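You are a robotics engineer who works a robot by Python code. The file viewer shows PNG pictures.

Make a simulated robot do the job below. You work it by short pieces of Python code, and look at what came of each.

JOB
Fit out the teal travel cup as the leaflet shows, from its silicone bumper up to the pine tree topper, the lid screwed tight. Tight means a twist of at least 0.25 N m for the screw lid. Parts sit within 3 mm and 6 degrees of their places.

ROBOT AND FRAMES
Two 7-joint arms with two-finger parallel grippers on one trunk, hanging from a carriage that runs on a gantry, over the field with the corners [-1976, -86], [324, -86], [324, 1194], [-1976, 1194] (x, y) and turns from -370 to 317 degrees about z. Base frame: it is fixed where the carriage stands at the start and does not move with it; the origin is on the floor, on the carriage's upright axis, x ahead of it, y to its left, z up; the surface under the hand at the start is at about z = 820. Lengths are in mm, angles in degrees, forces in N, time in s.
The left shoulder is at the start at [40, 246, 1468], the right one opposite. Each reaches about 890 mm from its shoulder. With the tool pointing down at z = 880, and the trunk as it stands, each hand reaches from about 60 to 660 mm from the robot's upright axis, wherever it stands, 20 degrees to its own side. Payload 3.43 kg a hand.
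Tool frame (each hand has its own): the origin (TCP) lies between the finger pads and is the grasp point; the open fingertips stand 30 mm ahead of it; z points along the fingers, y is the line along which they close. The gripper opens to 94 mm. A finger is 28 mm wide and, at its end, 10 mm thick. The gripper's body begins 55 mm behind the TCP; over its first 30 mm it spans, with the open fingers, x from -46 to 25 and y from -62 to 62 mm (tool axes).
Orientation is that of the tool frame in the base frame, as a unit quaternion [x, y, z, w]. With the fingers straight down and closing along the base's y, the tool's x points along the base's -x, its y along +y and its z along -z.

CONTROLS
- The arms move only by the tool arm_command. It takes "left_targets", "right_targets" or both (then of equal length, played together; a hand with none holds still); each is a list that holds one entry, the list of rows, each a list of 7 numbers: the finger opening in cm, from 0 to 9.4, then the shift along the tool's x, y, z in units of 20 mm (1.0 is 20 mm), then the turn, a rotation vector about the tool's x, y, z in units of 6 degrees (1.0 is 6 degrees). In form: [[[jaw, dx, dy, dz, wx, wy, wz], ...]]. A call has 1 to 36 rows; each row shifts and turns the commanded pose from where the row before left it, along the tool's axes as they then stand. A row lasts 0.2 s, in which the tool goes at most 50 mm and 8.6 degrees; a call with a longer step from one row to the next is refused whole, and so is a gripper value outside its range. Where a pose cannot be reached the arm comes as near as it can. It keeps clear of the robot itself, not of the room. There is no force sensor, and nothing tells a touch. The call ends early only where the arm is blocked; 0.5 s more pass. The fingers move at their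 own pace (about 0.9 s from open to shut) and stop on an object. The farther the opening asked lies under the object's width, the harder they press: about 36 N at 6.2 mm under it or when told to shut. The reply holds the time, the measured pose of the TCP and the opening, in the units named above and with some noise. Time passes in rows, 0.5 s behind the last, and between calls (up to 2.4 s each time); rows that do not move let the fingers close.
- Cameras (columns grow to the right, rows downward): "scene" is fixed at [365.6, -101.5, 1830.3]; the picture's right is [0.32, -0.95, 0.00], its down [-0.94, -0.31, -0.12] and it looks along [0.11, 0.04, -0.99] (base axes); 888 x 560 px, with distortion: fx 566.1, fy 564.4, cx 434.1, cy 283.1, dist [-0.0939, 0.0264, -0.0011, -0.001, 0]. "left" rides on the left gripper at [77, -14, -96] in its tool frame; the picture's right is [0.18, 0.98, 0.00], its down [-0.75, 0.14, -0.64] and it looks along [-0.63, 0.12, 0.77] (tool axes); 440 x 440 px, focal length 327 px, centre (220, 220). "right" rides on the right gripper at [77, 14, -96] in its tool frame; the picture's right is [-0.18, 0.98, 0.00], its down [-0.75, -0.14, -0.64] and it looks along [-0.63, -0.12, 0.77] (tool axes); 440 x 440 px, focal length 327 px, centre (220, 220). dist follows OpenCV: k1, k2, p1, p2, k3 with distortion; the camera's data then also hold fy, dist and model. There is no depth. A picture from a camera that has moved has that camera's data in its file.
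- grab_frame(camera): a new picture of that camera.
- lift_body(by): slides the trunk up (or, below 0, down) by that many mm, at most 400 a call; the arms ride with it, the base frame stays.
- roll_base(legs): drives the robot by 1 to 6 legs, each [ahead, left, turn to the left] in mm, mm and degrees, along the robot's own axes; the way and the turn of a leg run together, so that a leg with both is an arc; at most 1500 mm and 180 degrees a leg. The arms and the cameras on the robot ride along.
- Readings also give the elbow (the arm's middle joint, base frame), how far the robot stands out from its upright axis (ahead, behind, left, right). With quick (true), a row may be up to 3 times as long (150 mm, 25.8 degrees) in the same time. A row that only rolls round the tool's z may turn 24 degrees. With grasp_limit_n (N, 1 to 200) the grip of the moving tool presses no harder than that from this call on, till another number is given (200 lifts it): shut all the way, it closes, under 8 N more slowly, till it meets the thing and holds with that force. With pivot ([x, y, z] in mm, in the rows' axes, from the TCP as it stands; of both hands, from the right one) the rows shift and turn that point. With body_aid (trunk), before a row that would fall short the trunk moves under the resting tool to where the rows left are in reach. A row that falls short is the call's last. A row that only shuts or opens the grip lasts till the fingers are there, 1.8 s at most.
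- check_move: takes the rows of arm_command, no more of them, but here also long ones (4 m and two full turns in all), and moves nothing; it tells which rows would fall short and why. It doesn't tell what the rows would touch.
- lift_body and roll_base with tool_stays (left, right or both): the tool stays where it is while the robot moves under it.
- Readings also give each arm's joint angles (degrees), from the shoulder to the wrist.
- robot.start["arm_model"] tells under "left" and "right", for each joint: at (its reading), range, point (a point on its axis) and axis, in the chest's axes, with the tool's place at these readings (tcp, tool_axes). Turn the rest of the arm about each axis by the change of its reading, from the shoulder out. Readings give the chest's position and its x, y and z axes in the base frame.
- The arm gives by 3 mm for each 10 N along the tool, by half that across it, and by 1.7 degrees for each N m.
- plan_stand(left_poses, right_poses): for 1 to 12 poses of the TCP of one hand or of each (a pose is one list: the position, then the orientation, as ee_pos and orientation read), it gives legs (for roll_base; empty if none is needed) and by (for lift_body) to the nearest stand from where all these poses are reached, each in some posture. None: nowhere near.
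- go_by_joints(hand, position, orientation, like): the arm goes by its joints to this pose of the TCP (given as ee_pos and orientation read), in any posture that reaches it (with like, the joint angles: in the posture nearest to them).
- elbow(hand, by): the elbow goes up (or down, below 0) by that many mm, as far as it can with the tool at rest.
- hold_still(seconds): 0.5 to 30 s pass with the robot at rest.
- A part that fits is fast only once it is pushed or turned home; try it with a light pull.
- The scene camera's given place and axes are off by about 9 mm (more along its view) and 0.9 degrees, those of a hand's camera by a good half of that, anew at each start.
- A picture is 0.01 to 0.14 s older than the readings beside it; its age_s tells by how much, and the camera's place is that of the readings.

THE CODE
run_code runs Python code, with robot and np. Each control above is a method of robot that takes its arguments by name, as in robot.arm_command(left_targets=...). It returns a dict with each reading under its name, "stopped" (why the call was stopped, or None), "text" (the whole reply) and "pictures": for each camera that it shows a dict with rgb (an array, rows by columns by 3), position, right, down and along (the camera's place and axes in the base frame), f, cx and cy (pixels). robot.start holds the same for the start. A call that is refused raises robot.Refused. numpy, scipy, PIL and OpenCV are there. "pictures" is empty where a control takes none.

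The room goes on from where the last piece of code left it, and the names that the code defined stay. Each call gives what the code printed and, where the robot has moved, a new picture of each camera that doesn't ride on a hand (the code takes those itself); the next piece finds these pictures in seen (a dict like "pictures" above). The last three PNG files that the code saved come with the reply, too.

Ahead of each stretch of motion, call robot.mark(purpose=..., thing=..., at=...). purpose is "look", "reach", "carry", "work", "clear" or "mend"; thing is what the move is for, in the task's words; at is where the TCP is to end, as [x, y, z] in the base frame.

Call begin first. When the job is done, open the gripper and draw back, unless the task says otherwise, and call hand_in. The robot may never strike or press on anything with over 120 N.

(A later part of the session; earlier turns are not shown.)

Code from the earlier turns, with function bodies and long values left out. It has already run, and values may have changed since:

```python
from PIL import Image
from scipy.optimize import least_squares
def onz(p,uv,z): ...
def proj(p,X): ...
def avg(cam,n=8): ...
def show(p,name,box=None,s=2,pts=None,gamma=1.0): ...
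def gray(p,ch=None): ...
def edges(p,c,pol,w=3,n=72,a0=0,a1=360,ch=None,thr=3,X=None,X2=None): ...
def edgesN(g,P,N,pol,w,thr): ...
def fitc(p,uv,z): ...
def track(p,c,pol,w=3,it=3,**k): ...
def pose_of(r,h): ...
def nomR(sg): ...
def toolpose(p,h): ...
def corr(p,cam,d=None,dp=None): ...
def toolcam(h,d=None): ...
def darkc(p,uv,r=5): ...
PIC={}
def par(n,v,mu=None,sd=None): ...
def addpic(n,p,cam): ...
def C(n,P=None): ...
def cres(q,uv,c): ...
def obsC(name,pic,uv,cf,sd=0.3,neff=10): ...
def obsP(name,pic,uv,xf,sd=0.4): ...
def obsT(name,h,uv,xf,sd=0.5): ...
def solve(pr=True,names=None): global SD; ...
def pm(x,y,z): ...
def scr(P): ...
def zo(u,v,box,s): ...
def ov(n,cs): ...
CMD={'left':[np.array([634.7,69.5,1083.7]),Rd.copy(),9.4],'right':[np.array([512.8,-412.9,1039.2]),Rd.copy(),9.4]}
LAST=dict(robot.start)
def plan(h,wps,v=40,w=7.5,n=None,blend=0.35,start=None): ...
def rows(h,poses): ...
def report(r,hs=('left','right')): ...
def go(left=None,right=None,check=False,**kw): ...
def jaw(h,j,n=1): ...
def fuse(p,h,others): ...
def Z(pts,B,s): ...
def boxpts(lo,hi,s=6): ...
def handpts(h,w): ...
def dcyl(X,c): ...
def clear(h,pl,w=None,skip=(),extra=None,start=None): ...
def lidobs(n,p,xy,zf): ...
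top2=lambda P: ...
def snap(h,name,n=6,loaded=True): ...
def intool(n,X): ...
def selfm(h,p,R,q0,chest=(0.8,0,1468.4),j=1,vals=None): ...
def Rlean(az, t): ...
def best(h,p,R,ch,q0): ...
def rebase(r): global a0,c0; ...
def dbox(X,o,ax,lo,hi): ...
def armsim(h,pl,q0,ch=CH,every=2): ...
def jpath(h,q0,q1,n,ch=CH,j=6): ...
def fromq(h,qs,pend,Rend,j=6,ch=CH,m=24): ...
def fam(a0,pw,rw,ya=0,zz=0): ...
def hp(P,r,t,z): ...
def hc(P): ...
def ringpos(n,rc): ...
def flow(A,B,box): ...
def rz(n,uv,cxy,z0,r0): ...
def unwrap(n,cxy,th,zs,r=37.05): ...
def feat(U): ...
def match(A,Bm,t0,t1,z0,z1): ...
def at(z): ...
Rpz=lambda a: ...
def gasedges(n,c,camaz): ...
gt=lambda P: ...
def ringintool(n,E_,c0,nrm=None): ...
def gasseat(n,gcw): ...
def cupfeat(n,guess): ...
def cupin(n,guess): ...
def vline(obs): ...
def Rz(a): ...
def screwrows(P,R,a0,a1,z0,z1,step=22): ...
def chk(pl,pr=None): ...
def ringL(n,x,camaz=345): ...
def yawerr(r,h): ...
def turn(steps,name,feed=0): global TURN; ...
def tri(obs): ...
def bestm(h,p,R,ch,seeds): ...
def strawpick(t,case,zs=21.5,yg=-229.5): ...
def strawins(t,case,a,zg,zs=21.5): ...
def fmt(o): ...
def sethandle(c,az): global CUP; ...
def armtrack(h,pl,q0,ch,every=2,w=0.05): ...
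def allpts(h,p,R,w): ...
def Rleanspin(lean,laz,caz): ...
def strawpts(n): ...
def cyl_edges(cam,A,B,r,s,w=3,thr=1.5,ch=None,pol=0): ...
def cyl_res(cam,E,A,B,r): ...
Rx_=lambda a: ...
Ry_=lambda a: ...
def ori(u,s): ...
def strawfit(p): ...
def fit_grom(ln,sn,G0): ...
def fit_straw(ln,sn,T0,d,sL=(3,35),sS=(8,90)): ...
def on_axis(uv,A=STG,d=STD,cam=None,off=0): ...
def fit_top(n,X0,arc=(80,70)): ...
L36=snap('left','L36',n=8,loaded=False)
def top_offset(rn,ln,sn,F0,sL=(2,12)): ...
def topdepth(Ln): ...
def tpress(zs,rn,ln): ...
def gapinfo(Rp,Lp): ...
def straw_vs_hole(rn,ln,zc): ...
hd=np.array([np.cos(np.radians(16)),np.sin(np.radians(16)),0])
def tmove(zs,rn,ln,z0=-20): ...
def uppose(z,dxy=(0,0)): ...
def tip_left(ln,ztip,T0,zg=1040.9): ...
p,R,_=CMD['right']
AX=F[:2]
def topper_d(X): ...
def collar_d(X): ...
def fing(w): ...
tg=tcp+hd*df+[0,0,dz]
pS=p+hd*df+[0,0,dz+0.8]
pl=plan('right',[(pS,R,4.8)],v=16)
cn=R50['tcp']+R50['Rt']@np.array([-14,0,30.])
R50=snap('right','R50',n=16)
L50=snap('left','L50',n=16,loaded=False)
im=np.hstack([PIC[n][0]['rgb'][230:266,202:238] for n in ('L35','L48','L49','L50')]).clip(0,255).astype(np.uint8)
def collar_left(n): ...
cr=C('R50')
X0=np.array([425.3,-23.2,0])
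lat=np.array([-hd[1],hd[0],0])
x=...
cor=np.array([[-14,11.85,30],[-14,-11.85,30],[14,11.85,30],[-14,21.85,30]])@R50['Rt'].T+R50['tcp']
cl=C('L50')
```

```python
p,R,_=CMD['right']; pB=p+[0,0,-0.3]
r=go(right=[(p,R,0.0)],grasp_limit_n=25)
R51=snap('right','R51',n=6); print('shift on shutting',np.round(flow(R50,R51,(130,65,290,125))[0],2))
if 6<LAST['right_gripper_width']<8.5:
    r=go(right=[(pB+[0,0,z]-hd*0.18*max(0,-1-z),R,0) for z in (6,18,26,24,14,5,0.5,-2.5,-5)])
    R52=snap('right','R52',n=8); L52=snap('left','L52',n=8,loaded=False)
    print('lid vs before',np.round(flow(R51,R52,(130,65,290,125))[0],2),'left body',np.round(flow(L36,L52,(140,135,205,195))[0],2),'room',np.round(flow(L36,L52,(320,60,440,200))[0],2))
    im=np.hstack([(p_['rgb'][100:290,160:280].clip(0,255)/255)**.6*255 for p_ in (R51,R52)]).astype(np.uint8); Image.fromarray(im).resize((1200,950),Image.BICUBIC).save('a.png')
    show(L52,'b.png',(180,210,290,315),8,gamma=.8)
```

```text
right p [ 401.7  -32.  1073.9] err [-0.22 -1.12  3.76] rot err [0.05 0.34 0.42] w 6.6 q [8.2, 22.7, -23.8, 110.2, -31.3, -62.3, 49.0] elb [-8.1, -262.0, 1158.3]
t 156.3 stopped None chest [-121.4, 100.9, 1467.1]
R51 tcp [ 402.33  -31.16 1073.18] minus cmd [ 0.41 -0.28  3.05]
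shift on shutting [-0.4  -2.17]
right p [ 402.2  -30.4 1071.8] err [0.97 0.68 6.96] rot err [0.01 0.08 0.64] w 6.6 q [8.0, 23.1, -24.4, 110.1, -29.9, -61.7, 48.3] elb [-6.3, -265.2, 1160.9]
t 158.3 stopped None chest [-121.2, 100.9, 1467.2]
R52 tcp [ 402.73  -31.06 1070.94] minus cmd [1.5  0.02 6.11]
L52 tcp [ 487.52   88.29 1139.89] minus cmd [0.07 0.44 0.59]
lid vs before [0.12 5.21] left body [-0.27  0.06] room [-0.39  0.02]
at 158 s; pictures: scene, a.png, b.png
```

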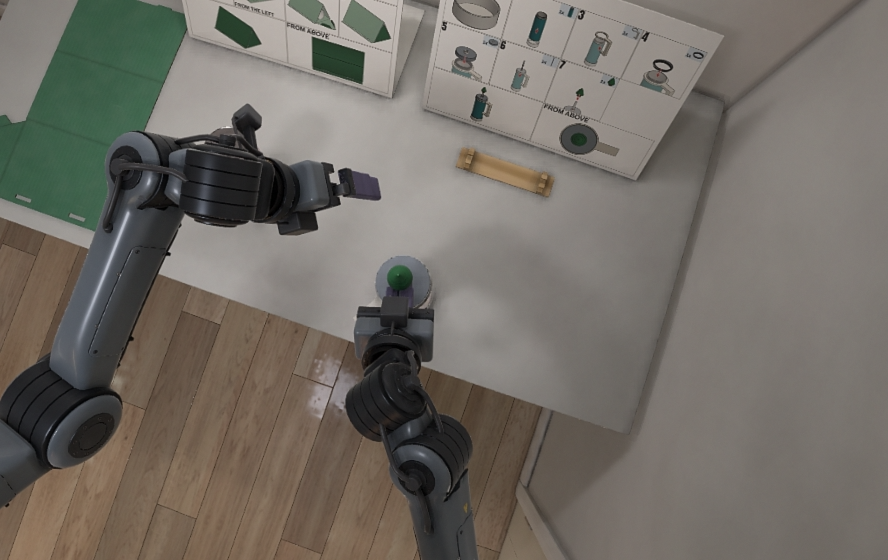

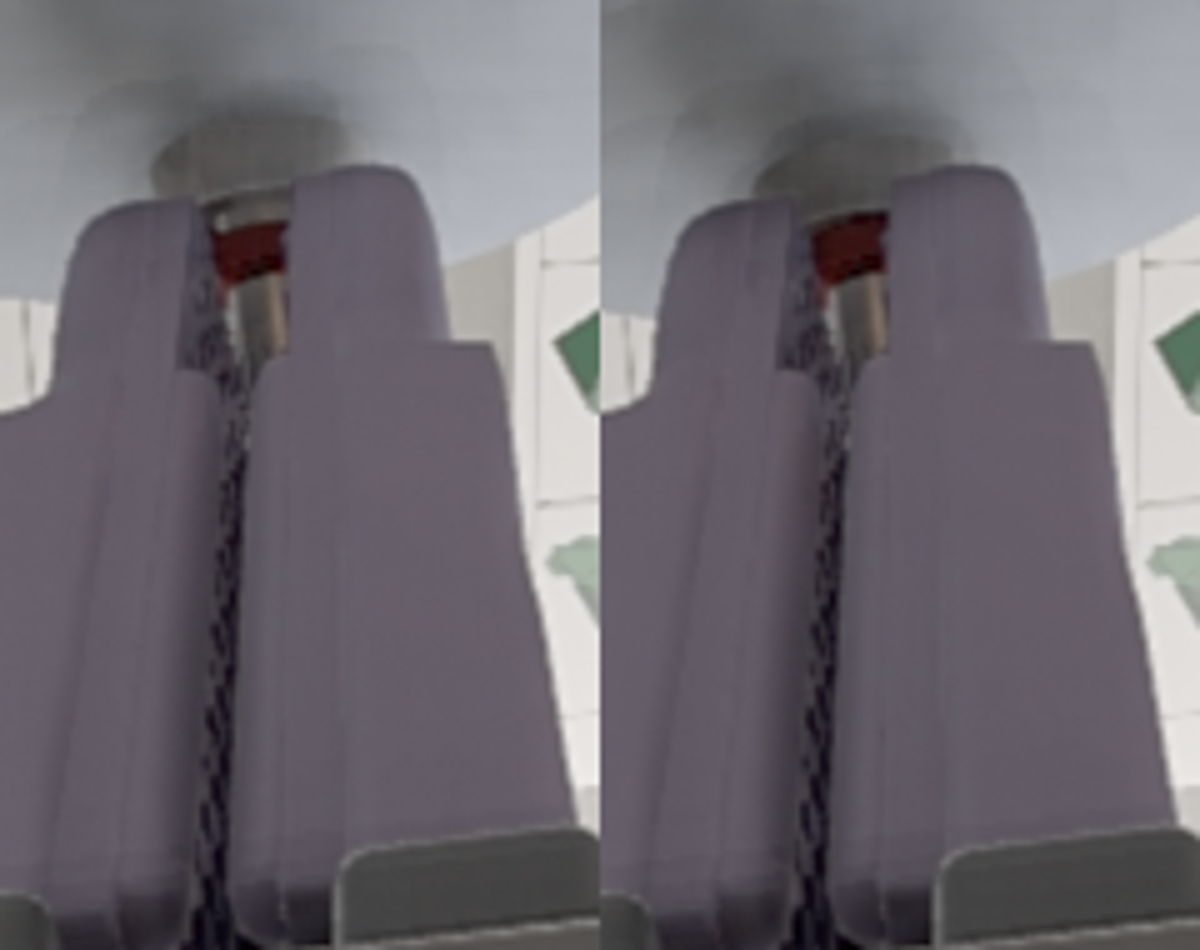

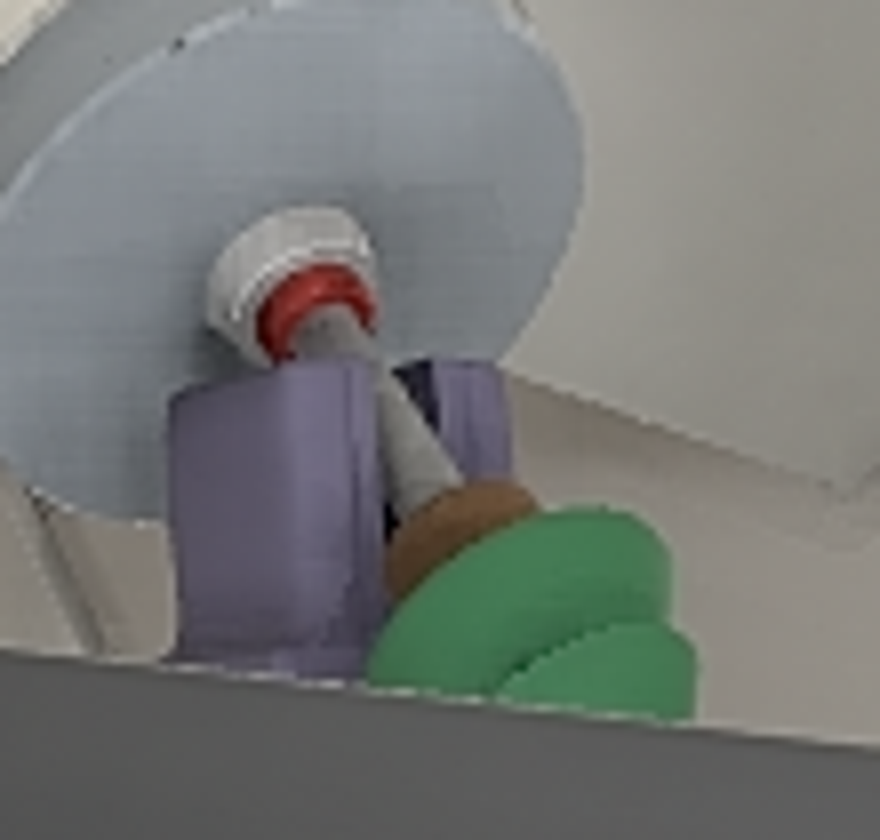

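```python
r=go(right=[(pB+[0,0,z]-hd*0.18*max(0,-1-z),R,0) for z in (-3.2,-1.7,-0.7,0.3)])
R53=snap('right','R53',n=8); L53=snap('left','L53',n=8,loaded=False)
print('lid vs pressed',np.round(flow(R52,R53,(130,65,290,125))[0],2),'left body',np.round(flow(L36,L53,(140,135,205,195))[0],2),'room',np.round(flow(L36,L53,(320,60,440,200))[0],2))
collar_left('L52'); collar_left('L53')
im=np.hstack([(p_['rgb'][100:190,170:270].clip(0,255)/255)**.6*255 for p_ in (R52,R53)]).astype(np.uint8); Image.fromarray(im).resize((1400,630),Image.BICUBIC).save('a.png')
```

```text
right p [ 402.8  -30.5 1071.7] err [0.88 0.38 1.56] rot err [-0.    0.44  0.53] w 6.6 q [8.2, 22.6, -23.9, 109.9, -30.9, -62.1, 48.6] elb [-5.6, -263.8, 1152.7]
t 159.2 stopped None chest [-120.9, 100.3, 1466.8]
R53 tcp [ 403.43  -30.6  1071.64] minus cmd [1.51 0.28 1.5 ]
L53 tcp [ 487.17   88.47 1139.56] minus cmd [-0.28  0.62  0.26]
lid vs pressed [ 0.08 -0.33] left body [ 0.22 -0.12] room [ 0.45 -0.28]
L52 grommet [425.05 -22.89] collar sideways 0.60, underside z 1042.08
L53 grommet [425.85 -23.14] collar sideways -0.24, underside z 1042.06
at 159 s; pictures: scene, a.png
```

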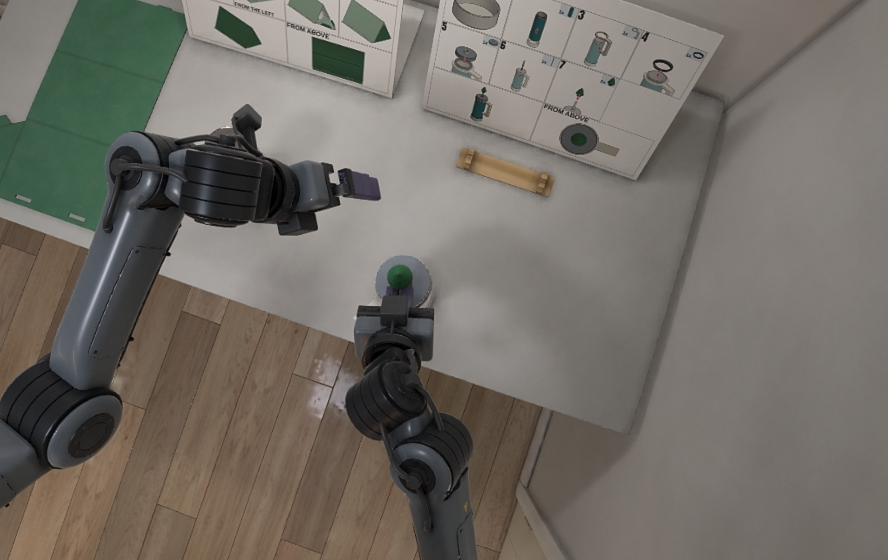

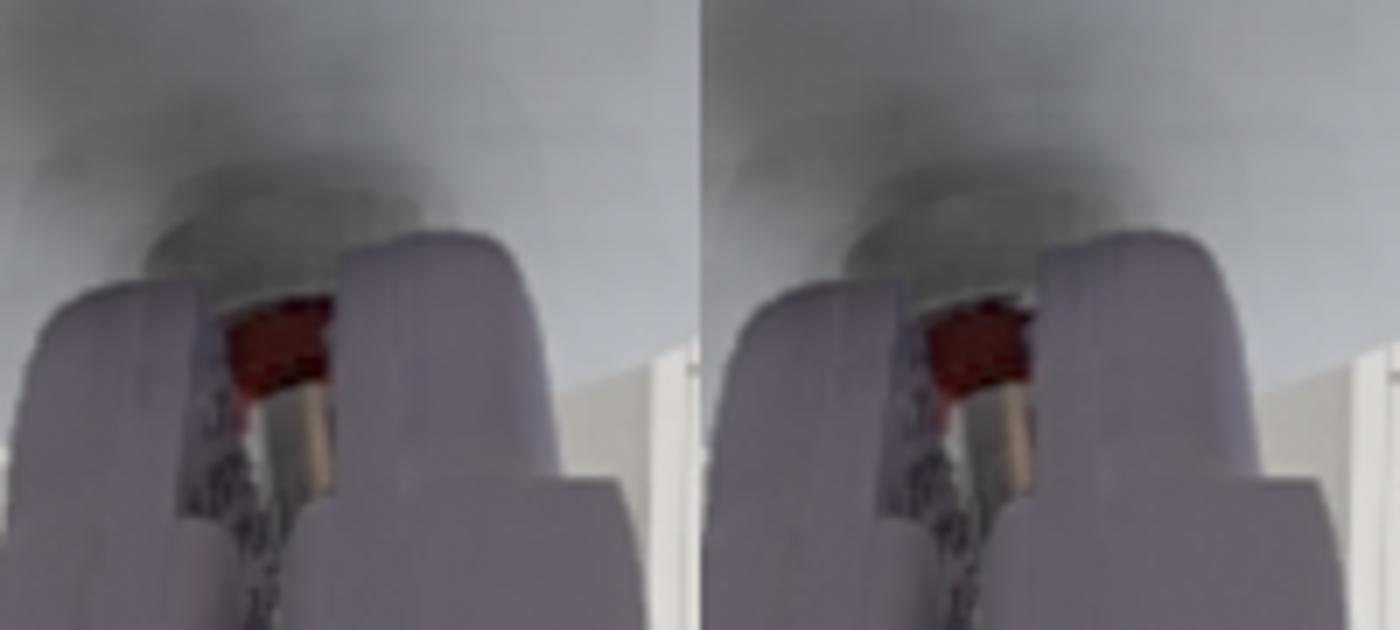

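```python
pN=pB+[0,0,-2.2]-hd*0.2
pE=pN-hd*105+[0,-25,35]
pl=plan('right',[(pN-hd*40+[0,0,3],R,9.4),(pE,R,9.4)],start=[pN,R,4.0],v=32)
for u in (0,10,20,40):
    X=fing(40)@R53['Rt'].T+R53['tcp']-hd*u; print(u,topper_d(X).min().round(1),collar_d(X).min().round(1))
clear('right',pl,start=[pN,R,4.0],skip=('lefthand',))
chk=go(right=[(pN,R,0),(pN,R,4.0)]+pl,check=True)
if 'every row' in chk['text']:
    robot.mark(purpose='clear',thing='travel cup',at=pE.tolist())
    r=go(right=[(pN,R,0),(pN,R,4.0)]+pl)
    R54=snap('right','R54',n=10); L54=snap('left','L54',n=10,loaded=False); S35=avg('scene',10); addpic('S35',S35,'scene')
    collar_left('L54')
    Image.fromarray(np.hstack([L54['rgb'],R54['rgb']]).clip(0,255).astype(np.uint8)).resize((1540,770),Image.BICUBIC).save('a.png')
    show(S35,'b.png',(345,245,445,335),8)
```

```text
0 7.9 5.2
10 14.3 5.2
20 21.1 5.2
40 34.9 16.1
{('fing', 'cup'): (16.5, 0), ('fing', 'handle'): (19.3, 0), ('fing', 'lid'): (10.7, 0)}
8 every row is in reach
right p [ 303.8  -86.3 1105.8] err [ 3.   -1.42  3.16] rot err [0.1  0.45 0.57] w 93.8 q [-8.5, 27.5, -7.8, 130.7, -51.7, -62.6, 63.7] elb [-91.2, -297.2, 1163.9]
t 161.8 stopped None chest [-120.8, 100.2, 1466.5]
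R54 tcp [ 303.41  -86.   1105.74] minus cmd [ 2.61 -1.12  3.11]
L54 tcp [ 487.34   88.36 1139.76] minus cmd [-0.1   0.51  0.46]
L54 grommet [425.24 -23.43] collar sideways -0.11, underside z 1042.00
at 162 s; pictures: scene, a.png, b.png
```

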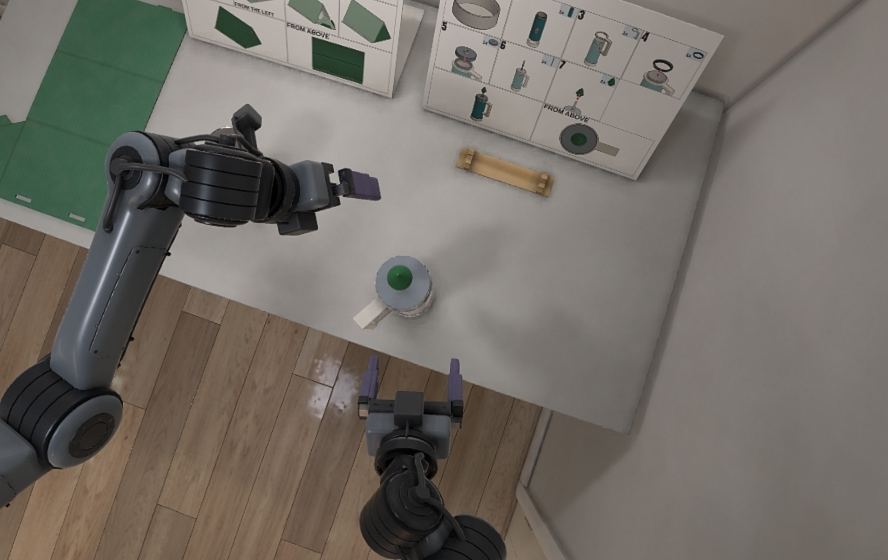

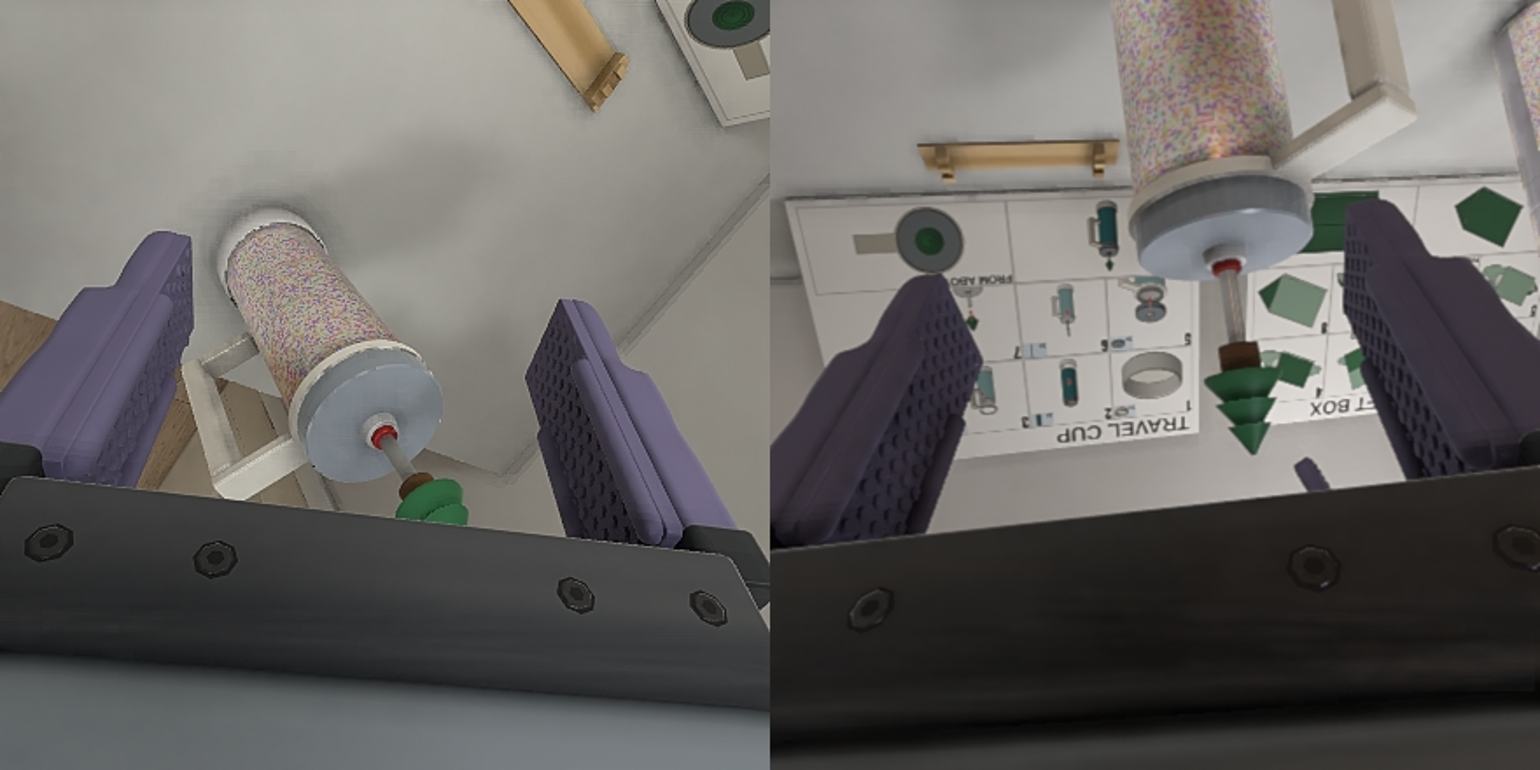

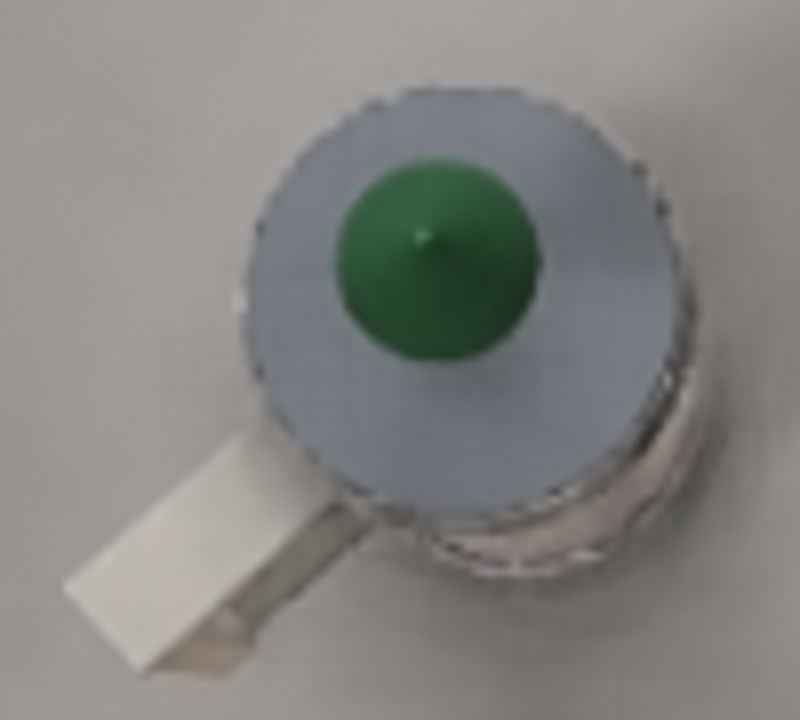

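```python
tipT,res_=tri([('S35',zo(424,236,(345,245),8)),('R54',zo(1254-770,453,(0,0),1.75))]); print('topper tip',tipT,res_)
c_,e,rr=track(C('S35'),np.array([425.2,-23.2,1091.3,16.85]),1,w=2); print('rim centre',c_)
print('tilt deg',np.degrees(np.linalg.norm(tipT[:2]-np.array([425.2,-23.2]))/(tipT[2]-1041)))
S0_=PIC['S0'][0]
for nm,b in (('tumbler',(195,120,295,212)),('box blank',(10,120,180,240)),('rack',(450,140,565,200)),('leaflet',(560,60,700,170))): print(nm,np.round(flow(S0_,S35,b)[0],2))
show(R54,'a.png',(180,60,380,280),4.5,gamma=.8)
Image.fromarray(np.vstack([S0_['rgb'][:450],S35['rgb'][:450]]).clip(0,255).astype(np.uint8)).save('b.png')
```

```text
topper tip [ 425.92  -23.66 1124.17] [ 0.74  0.01  0.43 -0.03]
rim centre [ 425.14  -23.01 1091.3    16.79]
tilt deg 0.5896171427316786
tumbler [ 28.63 -10.09]
box blank [0.18 0.43]
rack [-0.07 -0.2 ]
leaflet [-0.01 -0.01]
at 162 s; pictures: a.png, b.png
```

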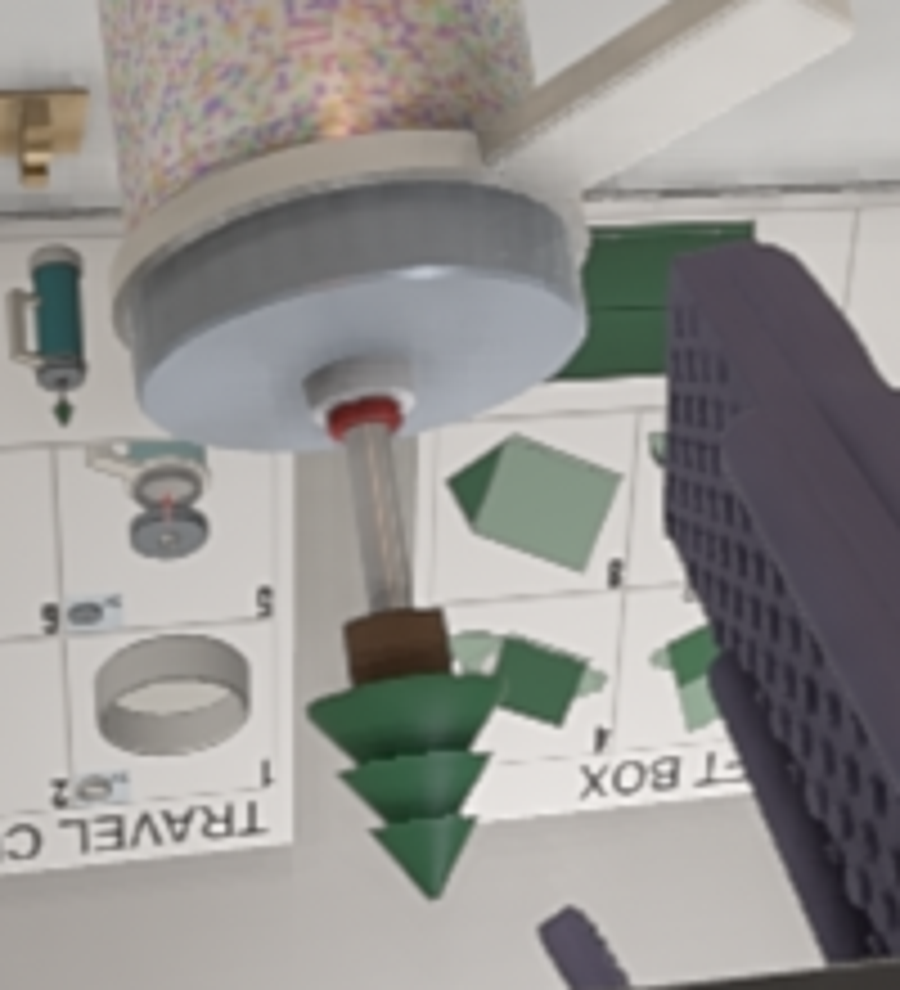

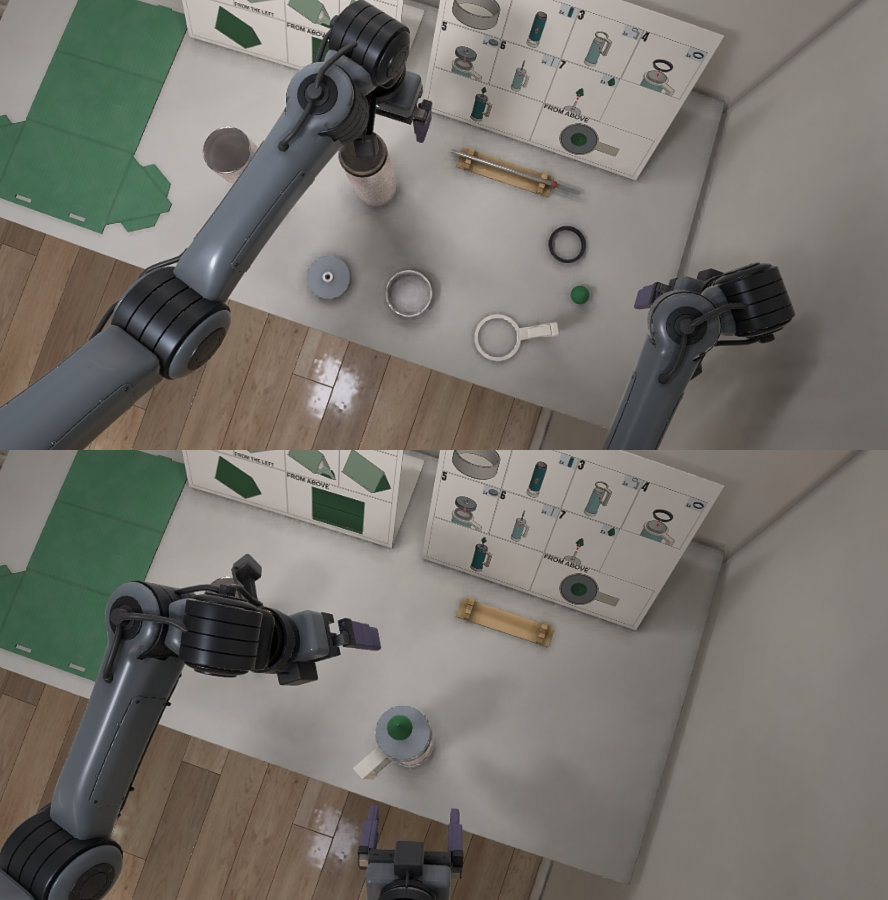

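Request:
hand_in()

```text
Handed in.
```

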